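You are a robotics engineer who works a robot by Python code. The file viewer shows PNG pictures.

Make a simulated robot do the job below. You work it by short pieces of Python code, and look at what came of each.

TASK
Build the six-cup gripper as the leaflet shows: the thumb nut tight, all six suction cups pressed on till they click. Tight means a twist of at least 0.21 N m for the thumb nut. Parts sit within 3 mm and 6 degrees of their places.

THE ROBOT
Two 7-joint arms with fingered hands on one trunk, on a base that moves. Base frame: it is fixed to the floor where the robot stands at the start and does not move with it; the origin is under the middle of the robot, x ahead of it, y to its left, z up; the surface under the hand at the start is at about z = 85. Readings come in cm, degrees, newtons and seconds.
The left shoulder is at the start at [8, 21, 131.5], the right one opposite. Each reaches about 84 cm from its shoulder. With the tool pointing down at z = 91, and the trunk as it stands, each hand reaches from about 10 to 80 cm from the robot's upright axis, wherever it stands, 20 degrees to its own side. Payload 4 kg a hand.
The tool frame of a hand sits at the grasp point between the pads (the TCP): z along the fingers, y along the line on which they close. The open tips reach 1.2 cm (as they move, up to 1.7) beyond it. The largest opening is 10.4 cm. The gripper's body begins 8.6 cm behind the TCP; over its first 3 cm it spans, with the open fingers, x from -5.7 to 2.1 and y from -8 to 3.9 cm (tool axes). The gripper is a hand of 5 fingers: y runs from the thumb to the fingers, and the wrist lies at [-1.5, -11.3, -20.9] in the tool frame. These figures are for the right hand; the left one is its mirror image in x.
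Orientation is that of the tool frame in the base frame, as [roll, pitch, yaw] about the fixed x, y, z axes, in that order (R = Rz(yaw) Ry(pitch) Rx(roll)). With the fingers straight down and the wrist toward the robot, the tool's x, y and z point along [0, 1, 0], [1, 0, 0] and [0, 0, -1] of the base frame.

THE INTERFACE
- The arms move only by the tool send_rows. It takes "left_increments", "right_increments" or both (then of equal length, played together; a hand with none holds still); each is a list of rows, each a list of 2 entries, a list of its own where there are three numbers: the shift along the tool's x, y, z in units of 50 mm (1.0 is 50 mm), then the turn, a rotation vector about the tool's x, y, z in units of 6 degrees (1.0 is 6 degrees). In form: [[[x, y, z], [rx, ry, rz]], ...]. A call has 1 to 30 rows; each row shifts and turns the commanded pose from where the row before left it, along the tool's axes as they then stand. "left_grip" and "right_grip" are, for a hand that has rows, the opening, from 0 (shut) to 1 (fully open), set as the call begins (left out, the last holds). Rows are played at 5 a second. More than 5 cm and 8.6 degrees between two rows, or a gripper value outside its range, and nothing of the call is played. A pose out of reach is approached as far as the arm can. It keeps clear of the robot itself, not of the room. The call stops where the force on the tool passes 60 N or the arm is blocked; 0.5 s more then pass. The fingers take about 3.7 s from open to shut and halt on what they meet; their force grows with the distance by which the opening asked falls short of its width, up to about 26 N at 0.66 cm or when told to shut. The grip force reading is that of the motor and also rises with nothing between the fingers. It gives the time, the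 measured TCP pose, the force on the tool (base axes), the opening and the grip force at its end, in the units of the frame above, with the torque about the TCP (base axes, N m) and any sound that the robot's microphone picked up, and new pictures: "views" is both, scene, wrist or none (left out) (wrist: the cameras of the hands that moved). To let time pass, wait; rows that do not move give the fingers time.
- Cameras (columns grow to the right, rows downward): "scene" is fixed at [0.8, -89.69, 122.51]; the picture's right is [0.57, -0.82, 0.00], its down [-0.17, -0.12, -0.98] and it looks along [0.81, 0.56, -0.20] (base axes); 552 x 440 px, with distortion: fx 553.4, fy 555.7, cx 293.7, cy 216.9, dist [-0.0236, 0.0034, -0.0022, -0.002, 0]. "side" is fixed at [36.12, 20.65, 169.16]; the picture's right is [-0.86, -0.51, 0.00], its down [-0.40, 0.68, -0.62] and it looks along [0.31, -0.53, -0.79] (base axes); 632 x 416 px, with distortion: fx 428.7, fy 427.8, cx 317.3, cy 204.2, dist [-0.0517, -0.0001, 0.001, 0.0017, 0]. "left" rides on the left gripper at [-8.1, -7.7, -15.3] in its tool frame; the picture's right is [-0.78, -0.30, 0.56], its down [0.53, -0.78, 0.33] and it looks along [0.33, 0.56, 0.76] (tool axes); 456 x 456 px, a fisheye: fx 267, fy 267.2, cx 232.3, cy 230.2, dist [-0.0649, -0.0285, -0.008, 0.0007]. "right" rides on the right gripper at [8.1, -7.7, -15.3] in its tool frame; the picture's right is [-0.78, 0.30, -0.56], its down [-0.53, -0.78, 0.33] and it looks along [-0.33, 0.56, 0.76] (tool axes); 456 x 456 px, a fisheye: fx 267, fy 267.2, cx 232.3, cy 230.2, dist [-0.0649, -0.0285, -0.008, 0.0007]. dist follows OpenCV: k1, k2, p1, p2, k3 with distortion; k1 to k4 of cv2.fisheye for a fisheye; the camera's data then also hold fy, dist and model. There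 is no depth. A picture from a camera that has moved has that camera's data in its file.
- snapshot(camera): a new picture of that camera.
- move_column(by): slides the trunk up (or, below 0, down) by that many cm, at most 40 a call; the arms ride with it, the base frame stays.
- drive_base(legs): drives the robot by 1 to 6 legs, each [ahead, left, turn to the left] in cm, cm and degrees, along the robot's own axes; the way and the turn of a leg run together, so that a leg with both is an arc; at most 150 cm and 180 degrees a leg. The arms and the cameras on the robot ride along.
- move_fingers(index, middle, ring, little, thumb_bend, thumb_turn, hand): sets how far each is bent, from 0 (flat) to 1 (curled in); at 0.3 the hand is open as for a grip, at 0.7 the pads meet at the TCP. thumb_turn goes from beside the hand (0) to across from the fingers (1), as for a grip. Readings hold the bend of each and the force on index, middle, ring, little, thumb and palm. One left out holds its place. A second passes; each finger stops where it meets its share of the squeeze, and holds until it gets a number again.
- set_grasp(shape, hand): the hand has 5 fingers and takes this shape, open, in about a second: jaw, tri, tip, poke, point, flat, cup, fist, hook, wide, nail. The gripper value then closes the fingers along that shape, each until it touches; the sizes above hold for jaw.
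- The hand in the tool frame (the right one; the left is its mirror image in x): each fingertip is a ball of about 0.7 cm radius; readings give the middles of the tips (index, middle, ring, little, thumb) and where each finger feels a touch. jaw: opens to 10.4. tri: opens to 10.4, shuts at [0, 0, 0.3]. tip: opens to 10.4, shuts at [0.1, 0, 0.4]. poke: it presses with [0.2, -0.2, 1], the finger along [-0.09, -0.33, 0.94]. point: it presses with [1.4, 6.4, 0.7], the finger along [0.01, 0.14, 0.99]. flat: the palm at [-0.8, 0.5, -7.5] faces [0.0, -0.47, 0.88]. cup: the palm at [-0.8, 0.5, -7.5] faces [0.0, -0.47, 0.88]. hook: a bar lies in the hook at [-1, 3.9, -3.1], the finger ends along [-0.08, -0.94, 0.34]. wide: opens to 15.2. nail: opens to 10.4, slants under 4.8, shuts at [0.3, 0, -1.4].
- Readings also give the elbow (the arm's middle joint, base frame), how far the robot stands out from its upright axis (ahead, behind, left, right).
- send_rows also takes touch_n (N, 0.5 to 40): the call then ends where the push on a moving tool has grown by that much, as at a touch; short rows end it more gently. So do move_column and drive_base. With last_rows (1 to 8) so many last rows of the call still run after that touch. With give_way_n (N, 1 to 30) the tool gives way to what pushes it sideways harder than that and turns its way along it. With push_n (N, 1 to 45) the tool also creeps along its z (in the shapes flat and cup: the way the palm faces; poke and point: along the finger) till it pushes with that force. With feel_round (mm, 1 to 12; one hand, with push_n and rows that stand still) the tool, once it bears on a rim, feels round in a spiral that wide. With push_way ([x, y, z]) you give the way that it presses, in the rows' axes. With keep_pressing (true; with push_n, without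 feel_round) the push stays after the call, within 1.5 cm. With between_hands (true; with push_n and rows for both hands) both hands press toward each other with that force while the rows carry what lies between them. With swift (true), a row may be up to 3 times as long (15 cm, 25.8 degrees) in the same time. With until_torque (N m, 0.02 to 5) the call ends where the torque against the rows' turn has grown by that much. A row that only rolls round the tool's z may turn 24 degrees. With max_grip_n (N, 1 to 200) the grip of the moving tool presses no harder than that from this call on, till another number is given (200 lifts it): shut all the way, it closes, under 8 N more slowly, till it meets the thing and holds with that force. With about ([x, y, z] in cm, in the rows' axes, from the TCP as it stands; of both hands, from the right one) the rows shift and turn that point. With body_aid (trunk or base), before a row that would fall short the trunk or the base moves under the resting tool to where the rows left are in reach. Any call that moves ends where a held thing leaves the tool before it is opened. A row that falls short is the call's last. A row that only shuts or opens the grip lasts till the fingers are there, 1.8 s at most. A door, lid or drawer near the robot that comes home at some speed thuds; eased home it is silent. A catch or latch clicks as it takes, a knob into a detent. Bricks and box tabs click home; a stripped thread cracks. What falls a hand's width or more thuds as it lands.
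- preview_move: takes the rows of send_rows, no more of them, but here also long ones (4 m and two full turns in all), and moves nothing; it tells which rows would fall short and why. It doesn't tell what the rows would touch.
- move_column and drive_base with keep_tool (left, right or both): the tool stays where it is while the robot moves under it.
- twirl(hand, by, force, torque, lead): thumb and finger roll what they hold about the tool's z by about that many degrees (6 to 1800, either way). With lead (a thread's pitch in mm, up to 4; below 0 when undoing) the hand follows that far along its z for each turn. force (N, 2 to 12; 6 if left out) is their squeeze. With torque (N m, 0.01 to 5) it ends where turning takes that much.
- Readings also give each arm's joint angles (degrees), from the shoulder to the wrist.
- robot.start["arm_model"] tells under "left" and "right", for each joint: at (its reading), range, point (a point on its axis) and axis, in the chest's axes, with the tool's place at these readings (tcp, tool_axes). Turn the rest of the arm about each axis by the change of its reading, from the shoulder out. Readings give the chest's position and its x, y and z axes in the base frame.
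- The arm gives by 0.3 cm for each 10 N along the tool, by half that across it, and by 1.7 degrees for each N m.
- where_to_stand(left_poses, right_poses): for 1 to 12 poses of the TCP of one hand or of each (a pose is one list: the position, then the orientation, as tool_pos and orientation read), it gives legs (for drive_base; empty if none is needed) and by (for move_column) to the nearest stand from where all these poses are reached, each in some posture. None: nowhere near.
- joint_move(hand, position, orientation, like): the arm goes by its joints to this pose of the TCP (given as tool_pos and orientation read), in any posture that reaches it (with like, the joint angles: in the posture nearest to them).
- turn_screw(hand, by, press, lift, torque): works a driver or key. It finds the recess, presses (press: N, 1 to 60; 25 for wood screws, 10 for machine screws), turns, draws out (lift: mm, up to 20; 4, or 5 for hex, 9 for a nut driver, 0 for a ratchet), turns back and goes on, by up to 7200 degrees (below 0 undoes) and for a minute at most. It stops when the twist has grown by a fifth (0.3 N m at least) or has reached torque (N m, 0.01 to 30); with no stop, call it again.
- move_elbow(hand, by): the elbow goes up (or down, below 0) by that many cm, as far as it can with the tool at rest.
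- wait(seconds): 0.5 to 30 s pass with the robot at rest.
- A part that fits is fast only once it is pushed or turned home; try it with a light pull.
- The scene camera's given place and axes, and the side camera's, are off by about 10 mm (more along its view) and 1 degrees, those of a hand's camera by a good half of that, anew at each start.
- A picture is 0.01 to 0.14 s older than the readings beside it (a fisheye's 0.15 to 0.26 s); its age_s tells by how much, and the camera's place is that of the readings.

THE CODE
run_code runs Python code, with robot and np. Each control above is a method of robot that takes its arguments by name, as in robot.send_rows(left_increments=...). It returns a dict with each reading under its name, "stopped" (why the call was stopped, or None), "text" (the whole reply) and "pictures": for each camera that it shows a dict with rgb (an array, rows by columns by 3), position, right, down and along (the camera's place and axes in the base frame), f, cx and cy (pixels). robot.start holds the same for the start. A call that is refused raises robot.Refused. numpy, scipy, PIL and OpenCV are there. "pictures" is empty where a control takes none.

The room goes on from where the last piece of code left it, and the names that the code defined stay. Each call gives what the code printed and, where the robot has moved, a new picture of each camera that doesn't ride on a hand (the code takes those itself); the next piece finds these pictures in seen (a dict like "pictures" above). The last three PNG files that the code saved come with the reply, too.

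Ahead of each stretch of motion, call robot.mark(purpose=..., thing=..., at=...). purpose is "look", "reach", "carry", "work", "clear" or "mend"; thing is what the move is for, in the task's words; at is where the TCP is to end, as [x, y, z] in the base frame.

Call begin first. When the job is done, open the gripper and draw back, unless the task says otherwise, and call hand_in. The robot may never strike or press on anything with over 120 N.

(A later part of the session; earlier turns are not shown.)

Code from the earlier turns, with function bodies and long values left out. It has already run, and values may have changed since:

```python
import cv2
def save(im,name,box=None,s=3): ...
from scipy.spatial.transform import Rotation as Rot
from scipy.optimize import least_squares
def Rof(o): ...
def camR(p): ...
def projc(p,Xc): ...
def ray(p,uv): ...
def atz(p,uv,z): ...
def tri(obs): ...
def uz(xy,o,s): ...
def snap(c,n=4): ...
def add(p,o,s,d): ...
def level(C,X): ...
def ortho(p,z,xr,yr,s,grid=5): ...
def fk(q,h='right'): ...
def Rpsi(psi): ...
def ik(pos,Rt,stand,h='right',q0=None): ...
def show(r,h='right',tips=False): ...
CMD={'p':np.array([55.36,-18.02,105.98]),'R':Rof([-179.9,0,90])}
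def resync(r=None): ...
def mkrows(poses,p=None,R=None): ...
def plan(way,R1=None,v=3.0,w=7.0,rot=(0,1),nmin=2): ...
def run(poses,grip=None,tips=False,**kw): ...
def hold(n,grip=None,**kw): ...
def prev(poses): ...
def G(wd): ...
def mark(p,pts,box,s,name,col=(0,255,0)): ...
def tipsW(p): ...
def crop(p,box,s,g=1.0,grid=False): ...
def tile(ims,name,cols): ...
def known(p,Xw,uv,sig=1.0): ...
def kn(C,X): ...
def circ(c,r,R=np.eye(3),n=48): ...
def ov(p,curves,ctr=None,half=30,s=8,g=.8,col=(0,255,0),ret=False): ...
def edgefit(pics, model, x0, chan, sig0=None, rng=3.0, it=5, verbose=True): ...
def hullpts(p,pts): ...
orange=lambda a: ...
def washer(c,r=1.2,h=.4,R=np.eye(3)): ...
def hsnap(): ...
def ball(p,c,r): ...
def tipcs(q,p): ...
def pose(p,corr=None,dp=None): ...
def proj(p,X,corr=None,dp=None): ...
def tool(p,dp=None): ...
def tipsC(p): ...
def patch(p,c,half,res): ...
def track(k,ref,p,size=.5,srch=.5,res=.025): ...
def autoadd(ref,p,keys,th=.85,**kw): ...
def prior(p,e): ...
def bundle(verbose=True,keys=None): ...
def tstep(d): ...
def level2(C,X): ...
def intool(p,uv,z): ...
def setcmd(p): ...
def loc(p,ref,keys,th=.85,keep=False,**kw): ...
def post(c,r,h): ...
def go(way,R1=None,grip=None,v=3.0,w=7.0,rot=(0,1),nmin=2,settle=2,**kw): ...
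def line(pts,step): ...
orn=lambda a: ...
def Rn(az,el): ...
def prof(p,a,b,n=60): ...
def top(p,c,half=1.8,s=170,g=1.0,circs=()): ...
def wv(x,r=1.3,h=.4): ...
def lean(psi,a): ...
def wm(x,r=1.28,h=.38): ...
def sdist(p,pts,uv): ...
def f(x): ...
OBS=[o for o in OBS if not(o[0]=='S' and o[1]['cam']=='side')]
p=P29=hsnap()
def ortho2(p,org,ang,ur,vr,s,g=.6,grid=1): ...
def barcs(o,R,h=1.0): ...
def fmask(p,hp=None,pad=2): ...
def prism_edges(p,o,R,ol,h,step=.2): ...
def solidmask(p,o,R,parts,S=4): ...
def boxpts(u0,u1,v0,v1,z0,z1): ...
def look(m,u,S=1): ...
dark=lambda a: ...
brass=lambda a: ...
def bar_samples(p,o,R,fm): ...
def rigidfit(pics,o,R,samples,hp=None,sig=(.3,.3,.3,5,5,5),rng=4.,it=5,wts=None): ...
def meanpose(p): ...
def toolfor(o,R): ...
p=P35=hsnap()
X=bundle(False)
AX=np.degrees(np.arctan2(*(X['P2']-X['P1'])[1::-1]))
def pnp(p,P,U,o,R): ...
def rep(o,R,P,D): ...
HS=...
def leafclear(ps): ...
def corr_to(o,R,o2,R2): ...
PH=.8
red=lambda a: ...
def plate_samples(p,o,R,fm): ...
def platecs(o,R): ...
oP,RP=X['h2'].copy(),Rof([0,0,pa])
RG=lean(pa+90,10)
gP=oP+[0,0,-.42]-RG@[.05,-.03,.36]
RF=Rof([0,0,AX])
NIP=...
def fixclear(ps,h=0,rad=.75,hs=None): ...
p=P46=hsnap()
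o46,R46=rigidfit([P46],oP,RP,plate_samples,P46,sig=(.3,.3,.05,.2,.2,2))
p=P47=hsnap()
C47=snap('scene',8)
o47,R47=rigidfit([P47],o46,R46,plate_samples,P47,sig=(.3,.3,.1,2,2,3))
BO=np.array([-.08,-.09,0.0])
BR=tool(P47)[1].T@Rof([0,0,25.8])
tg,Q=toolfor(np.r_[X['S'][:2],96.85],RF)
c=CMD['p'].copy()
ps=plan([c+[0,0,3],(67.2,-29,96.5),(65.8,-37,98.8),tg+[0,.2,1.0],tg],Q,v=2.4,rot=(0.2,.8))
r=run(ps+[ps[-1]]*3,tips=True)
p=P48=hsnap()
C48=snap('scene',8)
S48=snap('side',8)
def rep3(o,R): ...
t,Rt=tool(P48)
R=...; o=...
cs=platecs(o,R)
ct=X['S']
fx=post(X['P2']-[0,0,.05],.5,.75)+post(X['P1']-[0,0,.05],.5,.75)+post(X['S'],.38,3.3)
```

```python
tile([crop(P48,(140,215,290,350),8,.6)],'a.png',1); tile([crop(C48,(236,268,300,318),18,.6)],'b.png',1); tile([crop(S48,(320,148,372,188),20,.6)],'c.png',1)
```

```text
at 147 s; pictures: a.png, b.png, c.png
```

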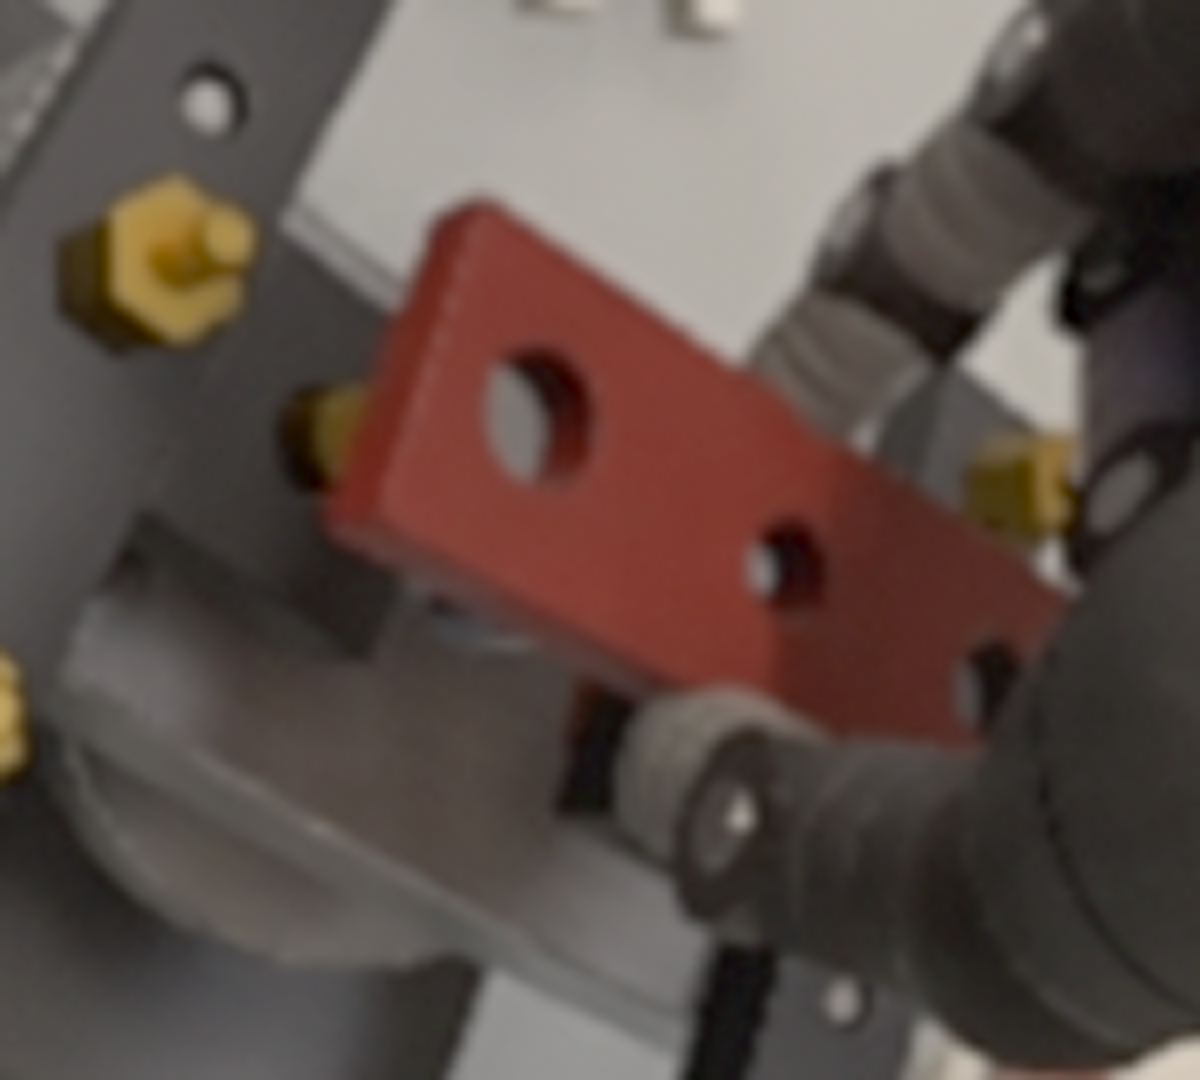

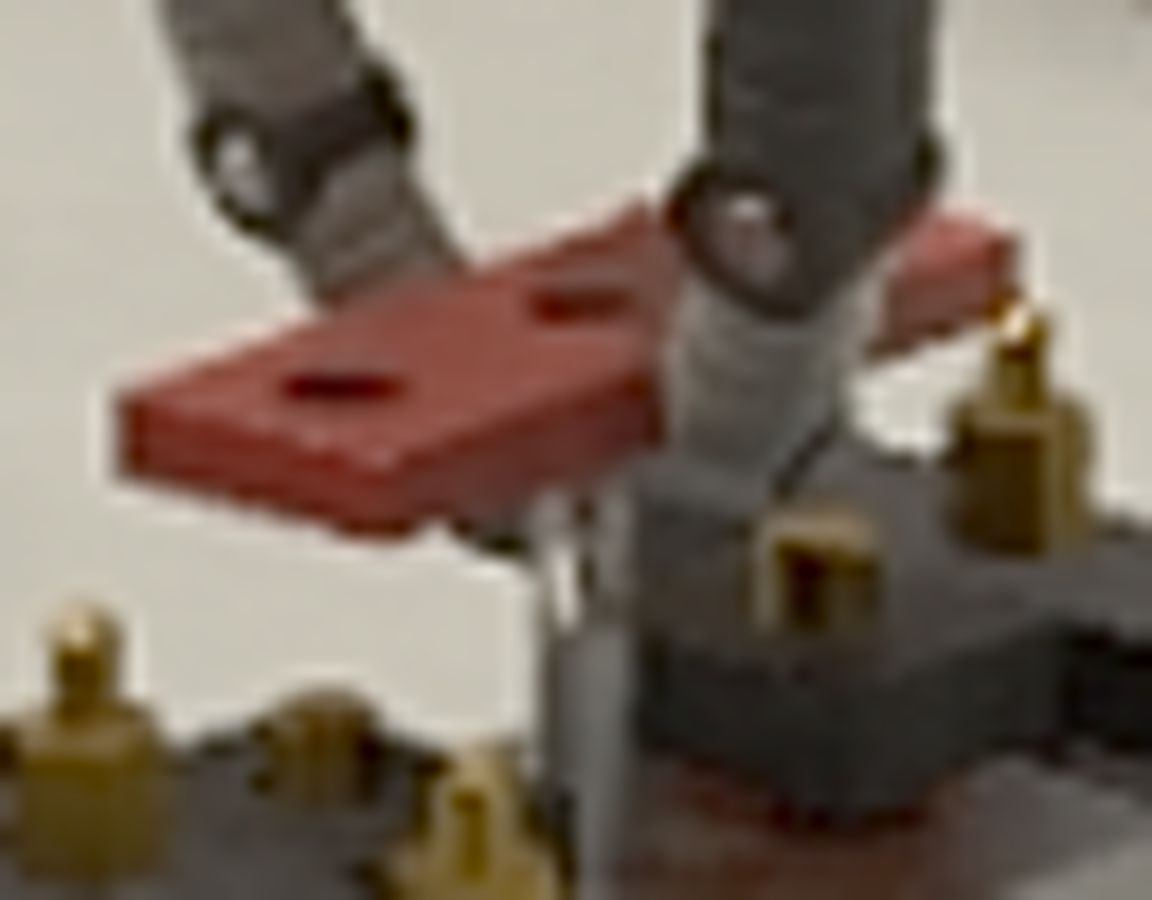

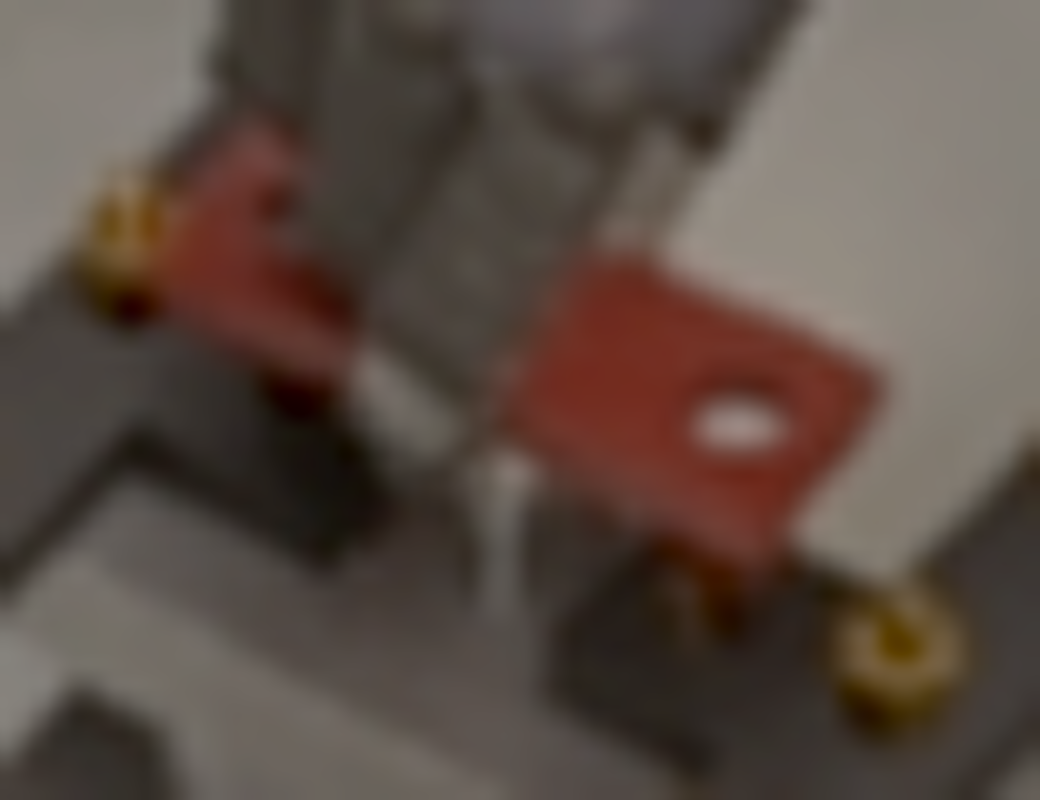

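```python
def reloc(p,d):
    ks=list(d); XX=np.array([X[k] for k in ks]); uvs=np.array([d[k] for k in ks])
    s=least_squares(lambda e:np.r_[((proj(p,XX,None,e)-uvs)/.3).ravel(),prior(p,e)*.7],p['dp'],loss='soft_l1'); p['dp']=s.x
    print('   loc',dict(zip(ks,np.round(np.linalg.norm(proj(p,XX)-uvs,axis=1),1).tolist())),'tcp',tool(p)[0],'-cmd',tool(p)[0]-p['cmd'],s.x[3:])
    OBS.extend((k,p,uv) for k,uv in d.items())
d={k:track(k,P35,P48)[0] for k in('NR','FR','BB','BA','bFR')}; d['D1']=uz((207,103),(140,215),8); d['D2']=uz((843,1003),(140,215),8)
reloc(P48,d)
PP=[(P48,(140,215),8,[((-3,0,0),(542,416)),((0,0,0),(788,565)),((3,0,0),(992,688)),((-4.2,1.5,0),(486,192)),((-4.2,-1.5,0),(376,513)),((-4.2,1.5,-1),(438,218)),((-4.2,-1.5,-1),(323,530))]),
(C48,(236,268),18,[((-3,0,0),(346,388)),((0,0,0),(582,303)),((-4.2,1.5,0),(114,402)),((-4.2,1.5,-1),(114,478)),((-4.2,-1.5,0),(385,465)),((-4.2,-1.5,-1),(385,548)),((4.2,-1.5,0),(1022,240))]),
(S48,(320,148),20,[((-3,0,-.5),(738,424)),((-4.2,-1.5,0),(895,375))])]
def mvfit(PP,o,R,h):
    T=lambda x:(o+x[:3],Rot.from_rotvec(np.radians(x[3:6])).as_matrix()@R)
    def f(x):
        a,B=T(x); return np.concatenate([(proj(p,a+(np.array([q for q,_ in L],float)*[1,1,x[6]])@B.T)-np.array([uz(u,bx,s) for _,u in L])).ravel() for p,bx,s,L in PP])
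    s=least_squares(f,np.r_[np.zeros(6),h],loss='soft_l1',f_scale=.4); a,B=T(s.x)
    print('   mv',a,Rot.from_matrix(B).as_euler('xyz',degrees=True),s.x[6],np.linalg.norm(s.fun.reshape(-1,2),axis=1)); return a,B,s.x[6]
o,R,PH=mvfit(PP,o,R,.75); rep3(o,R)
print(proj(C48,X['S']),uz((585,500),(236,268),18))
```

```text
loc {'NR': 0.2, 'FR': 0.1, 'BB': 0.5, 'BA': 0.9, 'bFR': 0.3, 'D1': 0.1, 'D2': 0.5} tcp [ 65.43 -40.62  97.02] -cmd [ 0.07 -0.05  0.18] [-0.07 -0.04 -0.08]
   mv [ 65.46 -40.62  97.02] [-1.54  1.14 -1.56] 0.6914334007107338 [0.14 0.49 0.22 0.59 0.45 1.49 0.56 0.51 0.69 0.32 0.16 0.4  0.41 0.12 0.28 0.47]
   offs [array([-0.  , -0.22,  2.03]), array([0.01, 0.03, 0.92]), array([0.  , 0.28, 1.91])]
[[267.79 295.3 ]] [268.03 295.31]
at 147 s; pictures: none, as the robot has not moved
```

```python
setcmd(P48); t,Rt=tool(P48); BO=Rt.T@(o-t); BR=Rt.T@R; o48,R48=o,R
tg,Q=corr_to(o,R,np.r_[X['S'][:2],96.4],Rof([-.4,.3,AX]))
r=go([tg],Q,v=.4,w=2.5,settle=3,tips=True)
p=P49=hsnap(); C49=snap('scene',8); S49=snap('side',8)
FK3=['NR','FR','BB','BA','bFR','D1','D2']
loc(P49,P48,FK3)
def retrack(PP,o0,R0,pics,o,R,h):
    out=[]
    for (p0,bx,s,L),p in zip(PP,pics):
        L2=[]; hf=6 if p['cam']=='right' else 4; S=8
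        for q,u in L:
            qq=np.array(q,float)*[1,1,h]; u0=uz(u,bx,s); u1=u0+proj(p,o+R@qq)[0]-proj(p0,o0+R0@qq)[0]
            def pt(p,u,hh):
                g=np.arange(-hh*S,hh*S+1)/S; A,B=np.meshgrid(g,g); return cv2.remap(p['rgb'].astype(np.float32),(A+u[0]).astype(np.float32),(B+u[1]).astype(np.float32),cv2.INTER_CUBIC)
            sr=5 if p['cam']=='right' else 3
            m=cv2.matchTemplate(pt(p,u1,hf+sr),pt(p0,u0,hf),cv2.TM_CCOEFF_NORMED); j=np.unravel_index(m.argmax(),m.shape)
            if m.max()>.85: L2.append((q,u1+np.array([j[1],j[0]])/S-sr))
        if L2: out.append((p,(0,0),1,L2))
    return out
t,Rt=tool(P49); rep3(t+Rt@BO,Rt@BR)
o,R,_=mvfit(retrack(PP,o48,R48,[P49,C49,S49],t+Rt@BO,Rt@BR,PH),t+Rt@BO,Rt@BR,PH); rep3(o,R)
cs=platecs(o,R)
tile([ov(P49,cs+fx,ctr=ct,half=64,s=5,g=.5),ov(C49,cs+fx,ctr=ct,half=32,s=10,g=.6)],'a.png',2)
```

```text
t 147.9 stop: None pos [65.25, -40.67, 96.37] ori [178.3, 10.8, 168.6] F [-0.5, -0.2, 0.2] T [0.03, -0.02, 0.03] w 2.24 gf 15.4 ff [14.9, 0.0, 0.0, 0.1, 14.9, 0.0]
[[0.05, 1.87, 0.39], [-0.96, -0.21, -5.94], [-2.45, -0.36, -6.57], [-3.7, -0.51, -7.04], [0.11, -2.12, 0.35]] [0.61, 1.0, 1.0, 1.0, 0.6, 1.0]
    left_mean force : [-0.26, -0.36, 0.25]
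    right_mean force : [0.14, -0.05, -0.38]
    right_touch : [[0.06, 1.37, 0.44], None, None, None, [0.11, -1.55, 0.26]]
    right joints allow a turn about the tool's z of : [170.0, -180.0]
    q [102.3, 18.6, -49.8, 102.9, 58.5, -110.2, -92.9] chest [22.54, -14.62, 131.61]
    err [-0.16 -0.01 -0.03] [ 0.14 -0.03 -0.06]
   cam tcp [ 65.35 -40.54  96.29] -cmd [-0.06  0.12 -0.11] -read [ 0.1   0.13 -0.08]
   loc {'NR': 0.3, 'FR': 0.1, 'BB': 0.5, 'BA': 0.4, 'bFR': 0.2, 'D1': 0.1} tcp [ 65.38 -40.58  96.29] -cmd [-0.04  0.08 -0.12] -read [ 0.13  0.09 -0.08] rot [ 0.07  0.01 -0.16]
   offs [array([-0.03,  0.09,  1.26]), array([-0.04,  0.07,  0.18]), array([-0.06,  0.06,  1.22])]
   mv [ 65.44 -40.67  96.4 ] [ -0.72  -0.72 -11.66] 0.6877791230897986 [0.34 0.2  0.43 0.92 0.23 0.51 0.07 0.1  0.58 0.27 0.3  0.27]
   offs [array([0.06, 0.27, 1.32]), array([ 0.01, -0.01,  0.3 ]), array([-0.06, -0.28,  1.39])]
at 148 s; pictures: scene, side, a.png
```

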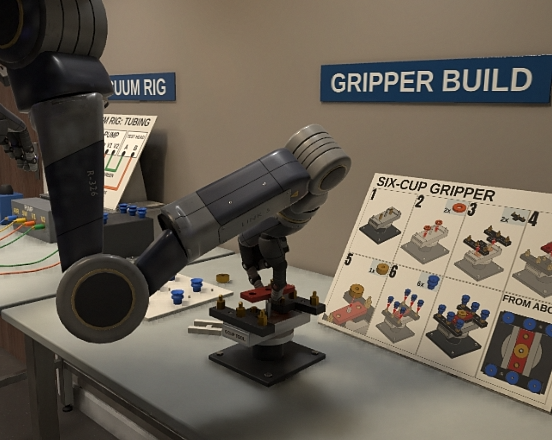

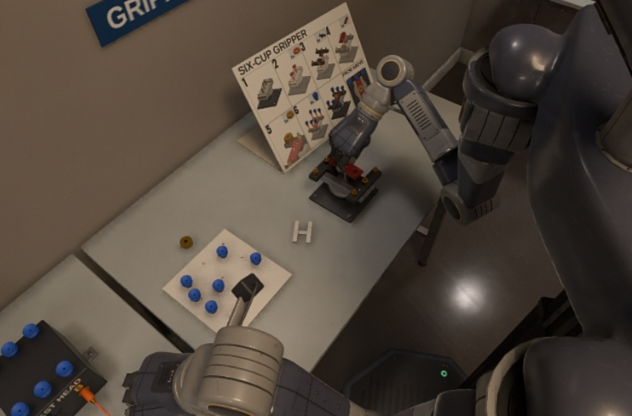

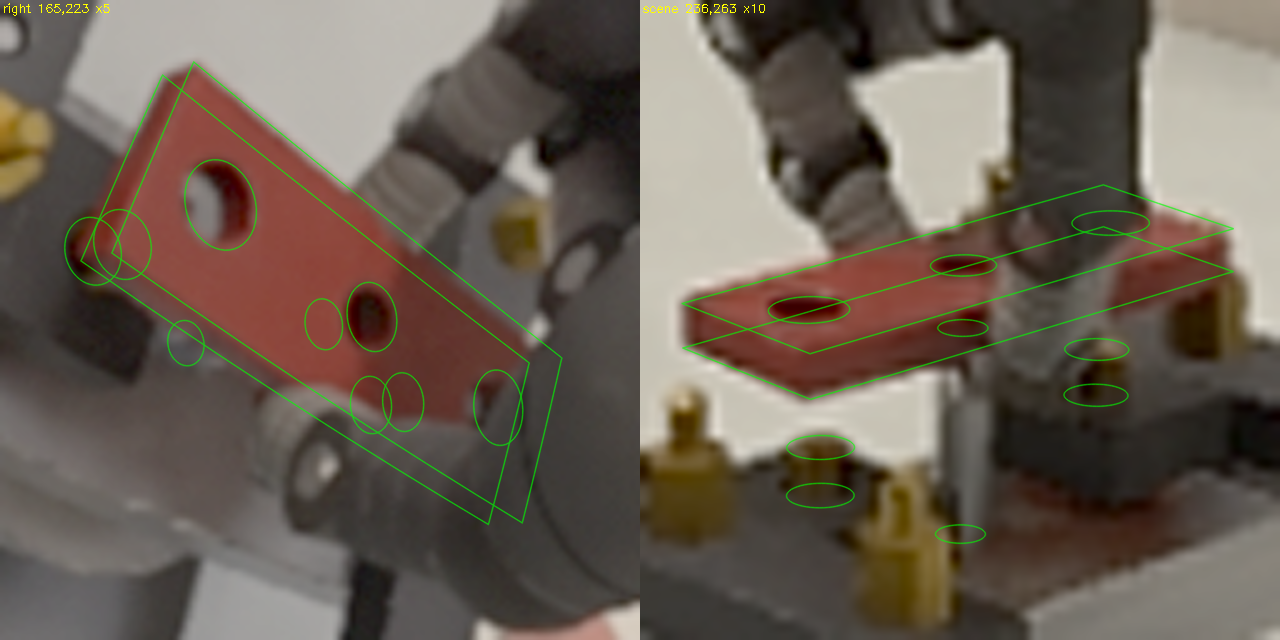

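```python
setcmd(P49); t,Rt=tool(P49); o=o+[-.02,.02,-.04]; BO=Rt.T@(o-t); R=Rof([0,0,2.0])@R; BR=Rt.T@R
c,Q=corr_to(o,R,np.r_[X['S'][:2],o[2]],Rof([-.7,-.2,AX]))
rv=Rot.from_matrix(Q@CMD['R'].T).as_rotvec()
ps=[(c-[0,0,.11*i],Rot.from_rotvec(rv*min(1,i/3)).as_matrix()@CMD['R']) for i in range(1,11)]
r=run(ps+[ps[-1]]*2,grip=0,max_grip_n=7,touch_n=3,tips=True)
def platelook():
    global o,R
    p=hsnap(); C=snap('scene',8); S=snap('side',8); loc(p,P48,FK3); t,Rt=tool(p); rep3(t+Rt@BO,Rt@BR)
    o,R,_=mvfit(retrack(PP,o48,R48,[p,C,S],t+Rt@BO,Rt@BR,PH),t+Rt@BO,Rt@BR,PH); rep3(o,R); cs=platecs(o,R)
    tile([ov(p,cs+fx,ctr=ct,half=64,s=5,g=.5),ov(C,cs+fx,ctr=ct,half=32,s=10,g=.6)],'a.png',2); return p,C,S
P50,C50,S50=platelook()
```

```text
t 150.5 stop: None pos [65.35, -40.71, 95.37] ori [178.2, 10.3, 171.7] F [-0.3, -0.2, 0.0] T [0.0, 0.02, 0.01] w 2.48 gf 7.4 ff [7.1, 0.0, 0.0, 0.2, 7.2, 0.1]
[[-0.03, 1.88, 0.42], [-0.96, -0.21, -5.94], [-2.45, -0.36, -6.57], [-3.7, -0.51, -7.04], [-0.02, -2.14, 0.26]] [0.6, 1.0, 1.0, 1.0, 0.59, 1.0]
    left_mean force : [0.06, 0.26, 0.37]
    right_mean force : [0.0, -0.17, -0.51]
    right_touch : [[-0.02, 1.43, 0.46], None, None, None, [0.05, -1.64, 0.28]]
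    right joints allow a turn about the tool's z of : [170.0, -170.0]
    q [99.0, 18.2, -46.5, 99.9, 57.4, -111.4, -97.2] chest [22.53, -14.61, 131.61]
    err [-0.04 -0.1   0.18] [ 0.23 -0.05 -0.29]
   cam tcp [ 65.19 -40.73  94.94] -cmd [-0.2  -0.12 -0.25] -read [-0.16 -0.02 -0.43]
   loc {'NR': 0.1, 'FR': 0.1, 'BB': 0.5, 'BA': 0.4, 'bFR': 0.2, 'D1': 0.0} tcp [ 65.33 -40.65  95.19] -cmd [-0.06 -0.04 -0.  ] -read [-0.02  0.06 -0.18] rot [ 0.01 -0.03 -0.04]
   offs [array([-0.05, -0.04,  0.19]), array([-0.06, -0.05, -0.84]), array([-0.08, -0.06,  0.23])]
   mv [ 65.51 -40.67  95.13] [-1.19  0.89 -6.34] 0.7128645829308038 [0.07 0.43 0.33 0.31 0.97 3.34 0.42]
   offs [array([ 0.07, -0.01,  0.13]), array([ 0.06, -0.01, -0.97]), array([ 0.04, -0.01,  0.04])]
at 151 s; pictures: scene, side, a.png
```

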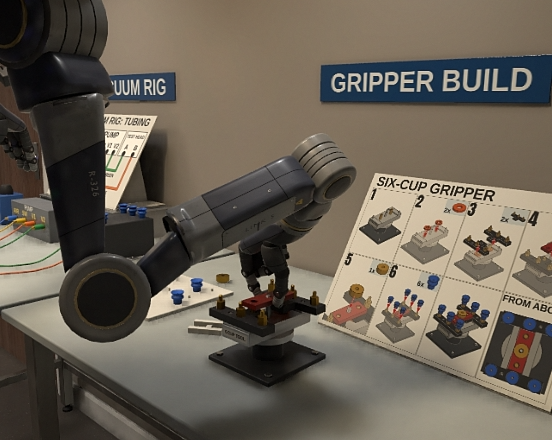

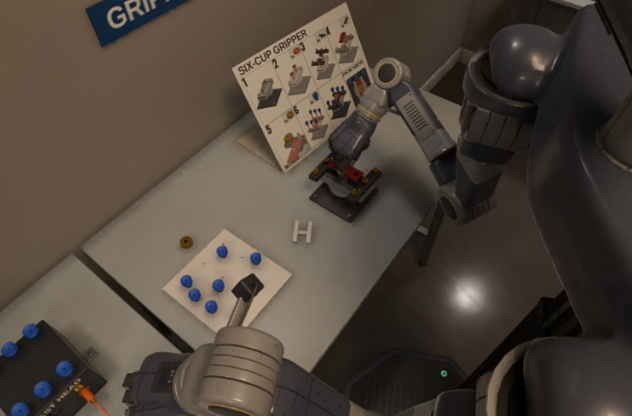

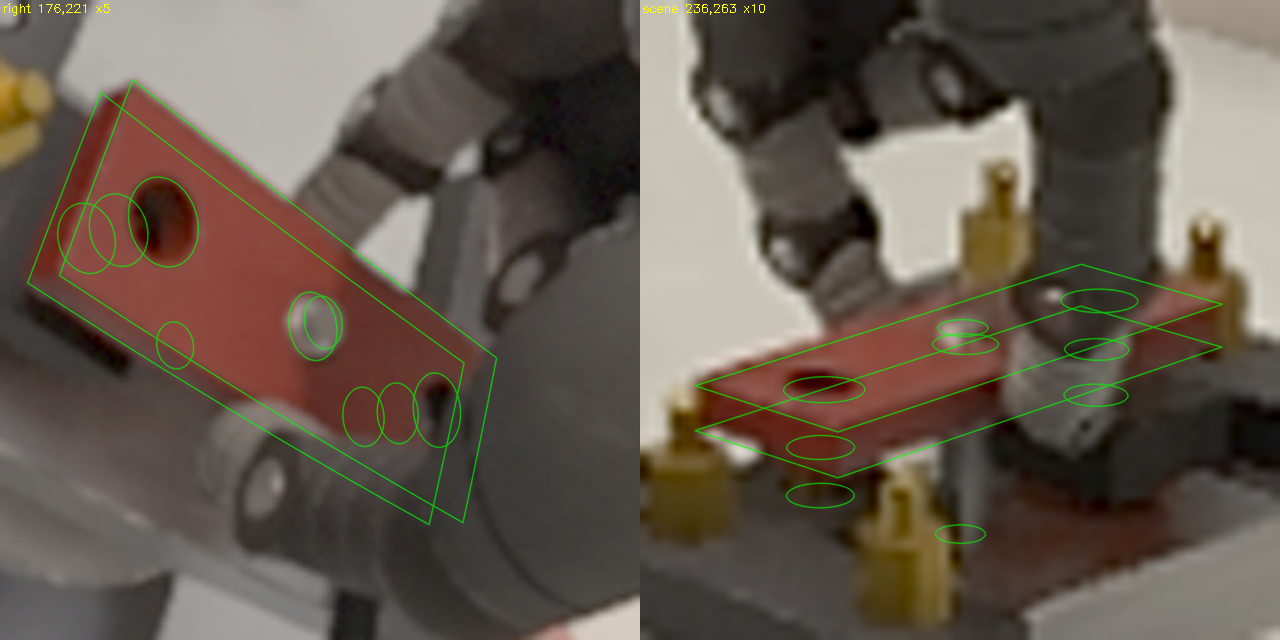

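```python
c=CMD['p'].copy()
ps=[(c-[0,0,.11*i],CMD['R']) for i in range(1,12)]
r=run(ps,touch_n=2.5,tips=True)
P51,C51,S51=platelook()
tile([ov(P51,[],ctr=ct,half=80,s=4,g=.5),ov(C51,platecs(np.r_[X['S'][:2],94.28],RF)[:2],ctr=ct,half=32,s=10,g=.6)],'b.png',2)
```

```text
t 152.9 stop: stopped in row 9 (right hand): the force on the tool changed by as much as was asked; the commanded pose now lies on the row's line, as far along as the tool got pos [65.1, -40.57, 94.45] ori [178.2, 10.4, 171.7] F [1.3, 0.0, 1.4] T [-0.04, -0.02, -0.02] w 2.46 gf 7.0 ff [6.8, 0.1, 0.1, 0.1, 6.8, 0.0]
[[-0.03, 1.88, 0.42], [-0.96, -0.21, -5.94], [-2.45, -0.36, -6.57], [-3.7, -0.51, -7.04], [-0.01, -2.18, 0.33]] [0.6, 1.0, 1.0, 1.0, 0.59, 1.0]
    right_touch : [[0.05, 1.38, 0.44], None, None, None, [0.14, -1.6, 0.3]]
    right joints allow a turn about the tool's z of : [180.0, -190.0]
    stopped in row 9 (right hand) : the force on the tool changed by as much as was asked; the commanded pose now lies on the row's line, as far along as the tool got
    q [96.1, 16.2, -42.5, 99.2, 54.7, -111.9, -99.5] chest [22.54, -14.6, 131.61]
    err [-0.29  0.04  0.47] [ 0.22 -0.15 -0.29]
   cam tcp [ 65.21 -40.65  94.39] -cmd [ 0.11 -0.08 -0.06] -read [ 0.11 -0.08 -0.06]
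   loc {'NR': 0.1, 'FR': 0.2, 'BB': 0.3, 'BA': 0.3, 'bFR': 0.2, 'D1': 0.1} tcp [ 65.32 -40.57  94.34] -cmd [ 0.22 -0.   -0.11] -read [ 0.22 -0.   -0.11] rot [ 0.01 -0.   -0.12]
   offs [array([-0.06,  0.03, -0.65]), array([-0.07,  0.02, -1.69]), array([-0.09,  0.02, -0.61])]
   mv [ 64.88 -41.1   93.9 ] [-4.88 15.77 -9.95] 0.6914334007107338 [0.4  0.02 0.54 2.19]
   offs [array([-0.6 , -0.28, -0.31]), array([-0.75, -0.45, -2.17]), array([-0.91, -0.62, -1.94])]
at 153 s; pictures: scene, side, a.png, b.png
```

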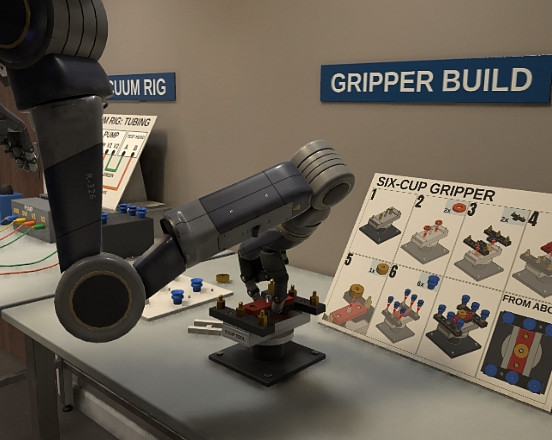

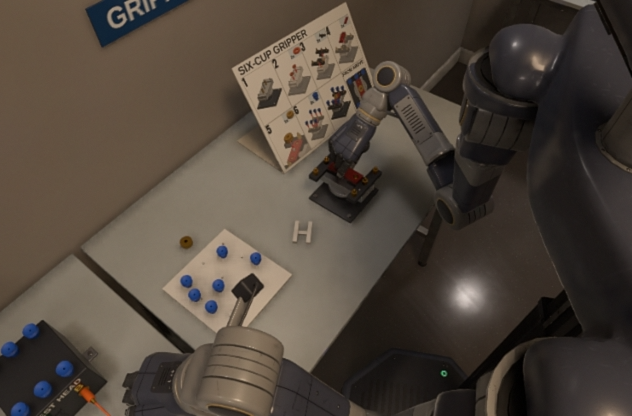

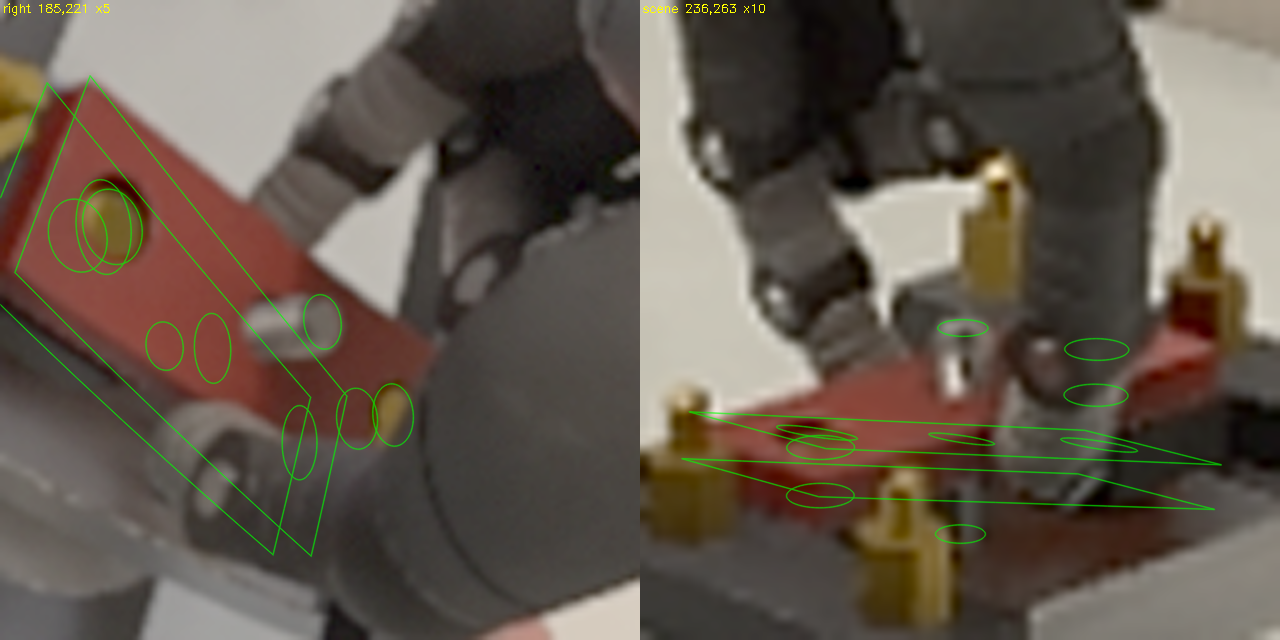

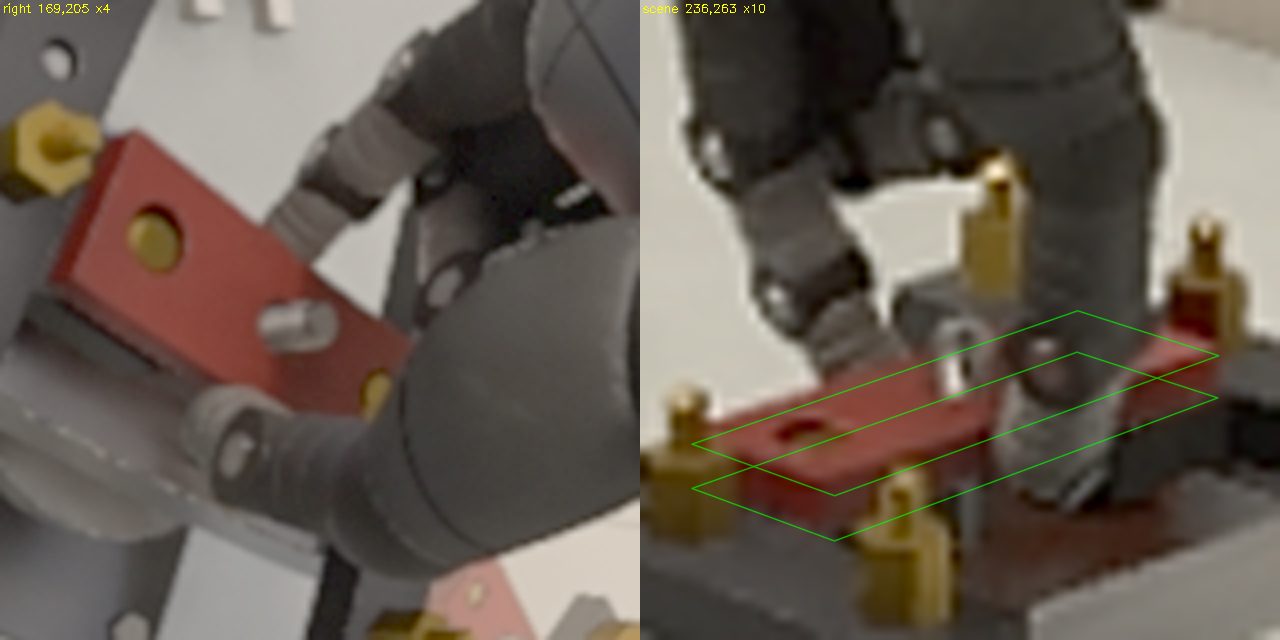

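```python
PH=.8; setcmd(P51)
robot.mark(purpose='clear',thing='red clamp plate',at=[65.4,-40.6,98])
r=hold(2,grip=G(4.2))
p=P52=hsnap(); loc(P52,P48,FK3)
RN=Rpsi(-5); gN=np.r_[X['nut'][:2],X['nut'][2]-.55]-RN@[.03,-.03,.36]
robot.mark(purpose='reach',thing='thumb nut',at=gN.round(1).tolist())
c=CMD['p'].copy()
ps=plan([c+[0,.2,3.6],(72,-29,98),(87.5,-11.5,92.5),gN+[0,0,2.3]],RN,v=3.2,w=8,rot=(.2,.85)); print(len(ps),fixclear(ps).min(),leafclear(ps).min()); prev(ps+[(gN,RN)])
r=run(ps+[ps[-1]]*2,tips=True)
p=P53=hsnap(); C53=snap('scene',8); S53=snap('side',8)
loc(P53,P29,['nut','BC'],th=.7)
cs=washer(X['nut']-[0,0,.7],1.45,1.4)
cf=platecs(np.r_[X['S'][:2],94.42],RF)[:2]+barcs(np.r_[X['P2'][:2],93.6],RF)[:2]+barcs(np.r_[X['P1'][:2],93.6],Rof([0,0,AX+180]))[:2]
tile([ov(P53,cs,half=50,s=6,g=.7),ov(C53,cs,half=20,s=15,g=.7)],'a.png',2)
tile([ov(C53,cf,ctr=X['S']-[0,0,2],half=58,s=6,g=.6),ov(C53,[],ctr=X['S']-[0,0,2],half=58,s=6,g=.6)],'b.png',2)
```

```text
t 154.5 stop: None pos [65.28, -40.69, 94.31] ori [178.2, 10.3, 171.7] F [0.4, 0.3, 0.4] T [0.02, -0.02, 0.03] w 4.17 gf 0.1 ff [0.0, 0.0, 0.0, 0.0, 0.0, 0.0]
    left_mean force : [0.04, 0.05, 0.12]
    right_mean force : [0.37, -0.09, 0.08]
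    right joints allow a turn about the tool's z of : [180.0, -190.0]
    q [96.0, 16.3, -42.5, 99.0, 54.8, -111.7, -99.5] chest [22.53, -14.61, 131.61]
    err [-0.04 -0.12 -0.03] [ 0.01  0.1  -0.  ]
   cam tcp [ 65.18 -40.54  94.39] -cmd [-0.14  0.04  0.05] -read [-0.1   0.15  0.08]
   loc {'NR': 0.2, 'FR': 0.3, 'BB': 0.2, 'BA': 0.3, 'bFR': 0.3, 'D1': 0.1} tcp [ 65.38 -40.61  94.3 ] -cmd [ 0.06 -0.03 -0.04] -read [ 0.1   0.08 -0.01] rot [-0.   -0.07 -0.15]
24 0.6 16.8
every row is in reach
right fingertips at the last pose, as now bent (base frame): [[93.1, -9.0, 85.9], [89.8, -9.6, 91.0], [89.4, -11.2, 91.8], [89.2, -12.4, 92.5], [87.4, -8.5, 86.0]]
t 159.8 stop: None pos [90.25, -8.82, 88.84] ori [179.9, 0.0, 85.5] F [-0.1, 0.0, 0.1] T [0.0, 0.0, 0.0] w 4.18 gf 0.0 ff [0.0, 0.1, 0.1, 0.0, 0.0, 0.0]
[[0.05, 2.78, 0.43], [-0.9, -0.34, -4.71], [-2.55, -0.66, -5.5], [-3.59, -0.8, -6.17], [0.0, -2.94, 0.26]] [0.53, 0.93, 0.95, 0.96, 0.53, 1.0]
    left_mean force : [-0.35, -0.09, -0.53]
    right_mean force : [0.38, -0.05, -0.05]
    right joints allow a turn about the tool's z of : [50.0, -90.0]
    q [12.3, 44.0, -44.6, 53.0, -0.1, -63.5, 54.2] chest [22.53, -14.45, 131.65]
    err [-0.18 -0.06  0.24] [-0.01 -0.1   0.5 ]
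   cam tcp [90.27 -8.78 88.66] -cmd [-0.16 -0.02  0.07] -read [ 0.02  0.04 -0.18]
   loc {'nut': 0.2, 'BC': 0.3} tcp [90.09 -8.7  88.67] -cmd [-0.34  0.06  0.07] -read [-0.16  0.12 -0.17] rot [ 0.04 -0.01 -0.12]
at 160 s; pictures: scene, side, a.png, b.png
```

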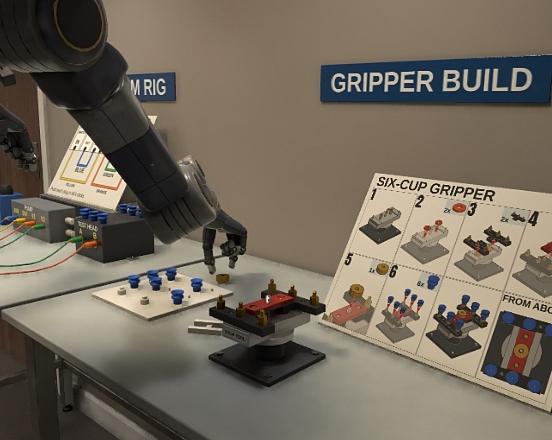

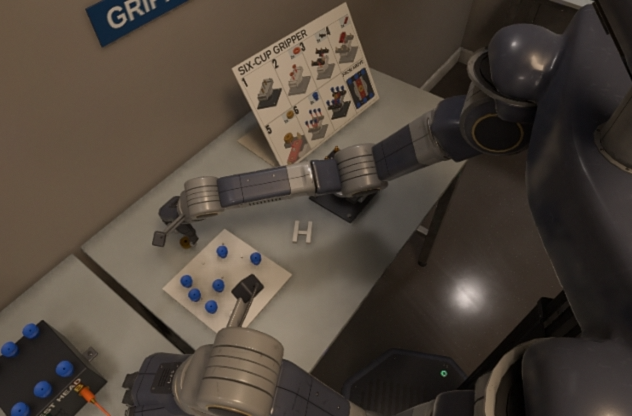

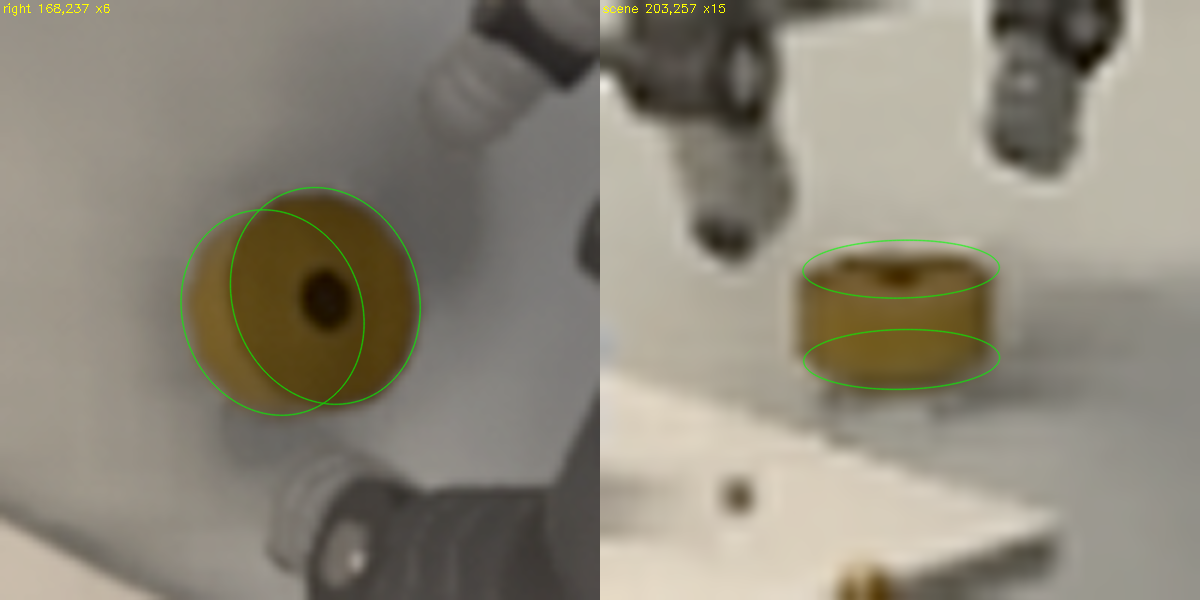

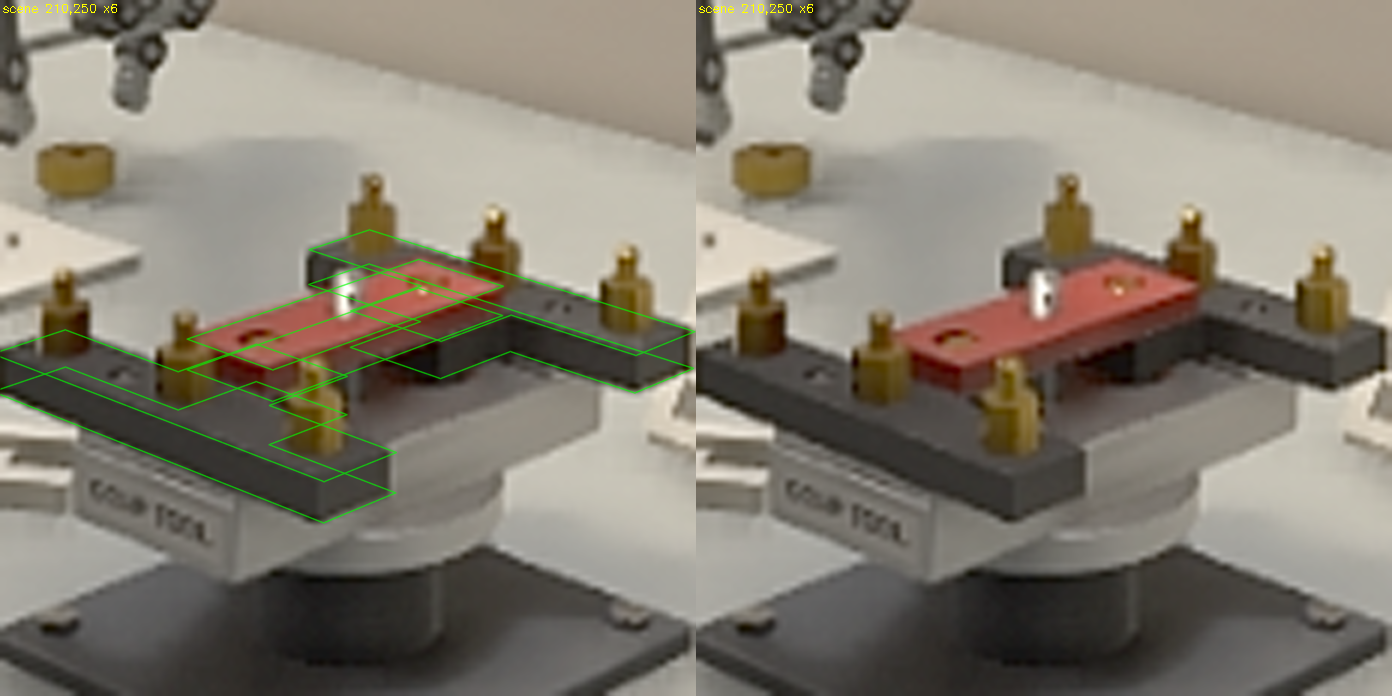

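```python
meanpose(P53)
x=edgefit([P53],lambda x,p:hullpts(p,np.vstack(washer(np.r_[x[:2],85.1+x[3]/2],x[2],x[3]))),np.r_[X['nut'][:2],1.4,1.3],brass,rng=4)
print(atz(P53,uz((326,299),(168,237),6),86.4))
setcmd(P53); NC=np.r_[x[:2],85.75]
gN=NC+[0,0,.18]-RN@[.03,-.05,.36]; print(CMD['p'],gN)
ps=plan([gN+[0,0,1.0],gN],RN,v=.7)
r=run(ps,touch_n=3)
r=hold(6,grip=0,max_grip_n=8,tips=True)
p=P54=hsnap(); C54=snap('scene',8); meanpose(p)
x=edgefit([P54],lambda x,p:hullpts(p,np.vstack(washer(np.r_[x[:2],85.75],1.4,1.3))),NC[:2],brass,rng=4)
t,Rt=tool(P54); NT=Rt.T@(np.r_[x,85.75]-t); print(NT)
cs=washer(np.r_[x,85.75],1.4,1.3)
tile([ov(P54,cs,half=50,s=6,g=.7),ov(C54,[],ctr=NC,half=20,s=15,g=.7)],'a.png',2)
```

```text
fit [90.65 -8.89  1.42  1.16] med res px 0.13
[90.61 -8.84 86.4 ]
[90.34 -8.79 88.65] [90.69 -8.92 86.29]
t 161.4 stop: None pos [90.7, -8.94, 86.3] ori [179.9, 0.0, 85.5] F [-0.7, -0.1, 0.1] T [-0.03, -0.02, 0.0] w 4.18 gf 0.1 ff [0.1, 0.0, 0.0, 0.1, 0.1, 0.1]
    right joints allow a turn about the tool's z of : [40.0, -80.0]
    q [10.9, 44.0, -44.3, 47.5, -0.7, -58.8, 55.3] chest [22.54, -14.44, 131.65]
    err [ 0.01 -0.02  0.01] [-0.01 -0.1   0.5 ]
t 163.7 stop: None pos [90.72, -8.96, 86.32] ori [179.9, 0.0, 85.5] F [-0.7, 0.4, 0.0] T [0.01, 0.01, 0.01] w 2.32 gf 7.6 ff [7.2, 0.1, 0.0, 0.0, 7.2, 0.0]
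[[0.06, 1.67, 0.39], [-0.75, -0.28, -5.81], [-2.57, -0.67, -6.54], [-3.67, -0.64, -6.94], [0.02, -2.2, 0.29]] [0.61, 1.0, 1.0, 1.0, 0.59, 1.0]
    left_mean force : [-0.03, -0.03, 0.02]
    right_mean force : [-0.06, -0.17, -0.06]
    right_touch : [[0.03, 1.32, 0.45], None, None, None, [0.15, -1.55, 0.34]]
    right joints allow a turn about the tool's z of : [40.0, -80.0]
    q [10.9, 44.0, -44.3, 47.6, -0.7, -58.8, 55.3] chest [22.55, -14.45, 131.65]
    err [ 0.03 -0.04  0.03] [-0.01 -0.1   0.5 ]
   cam tcp [90.77 -8.87 86.25] -cmd [ 0.07  0.05 -0.04] -read [ 0.05  0.09 -0.07]
fit [90.6  -8.93] med res px 0.15
[-0.03 -0.15  0.49]
at 164 s; pictures: scene, side, a.png
```

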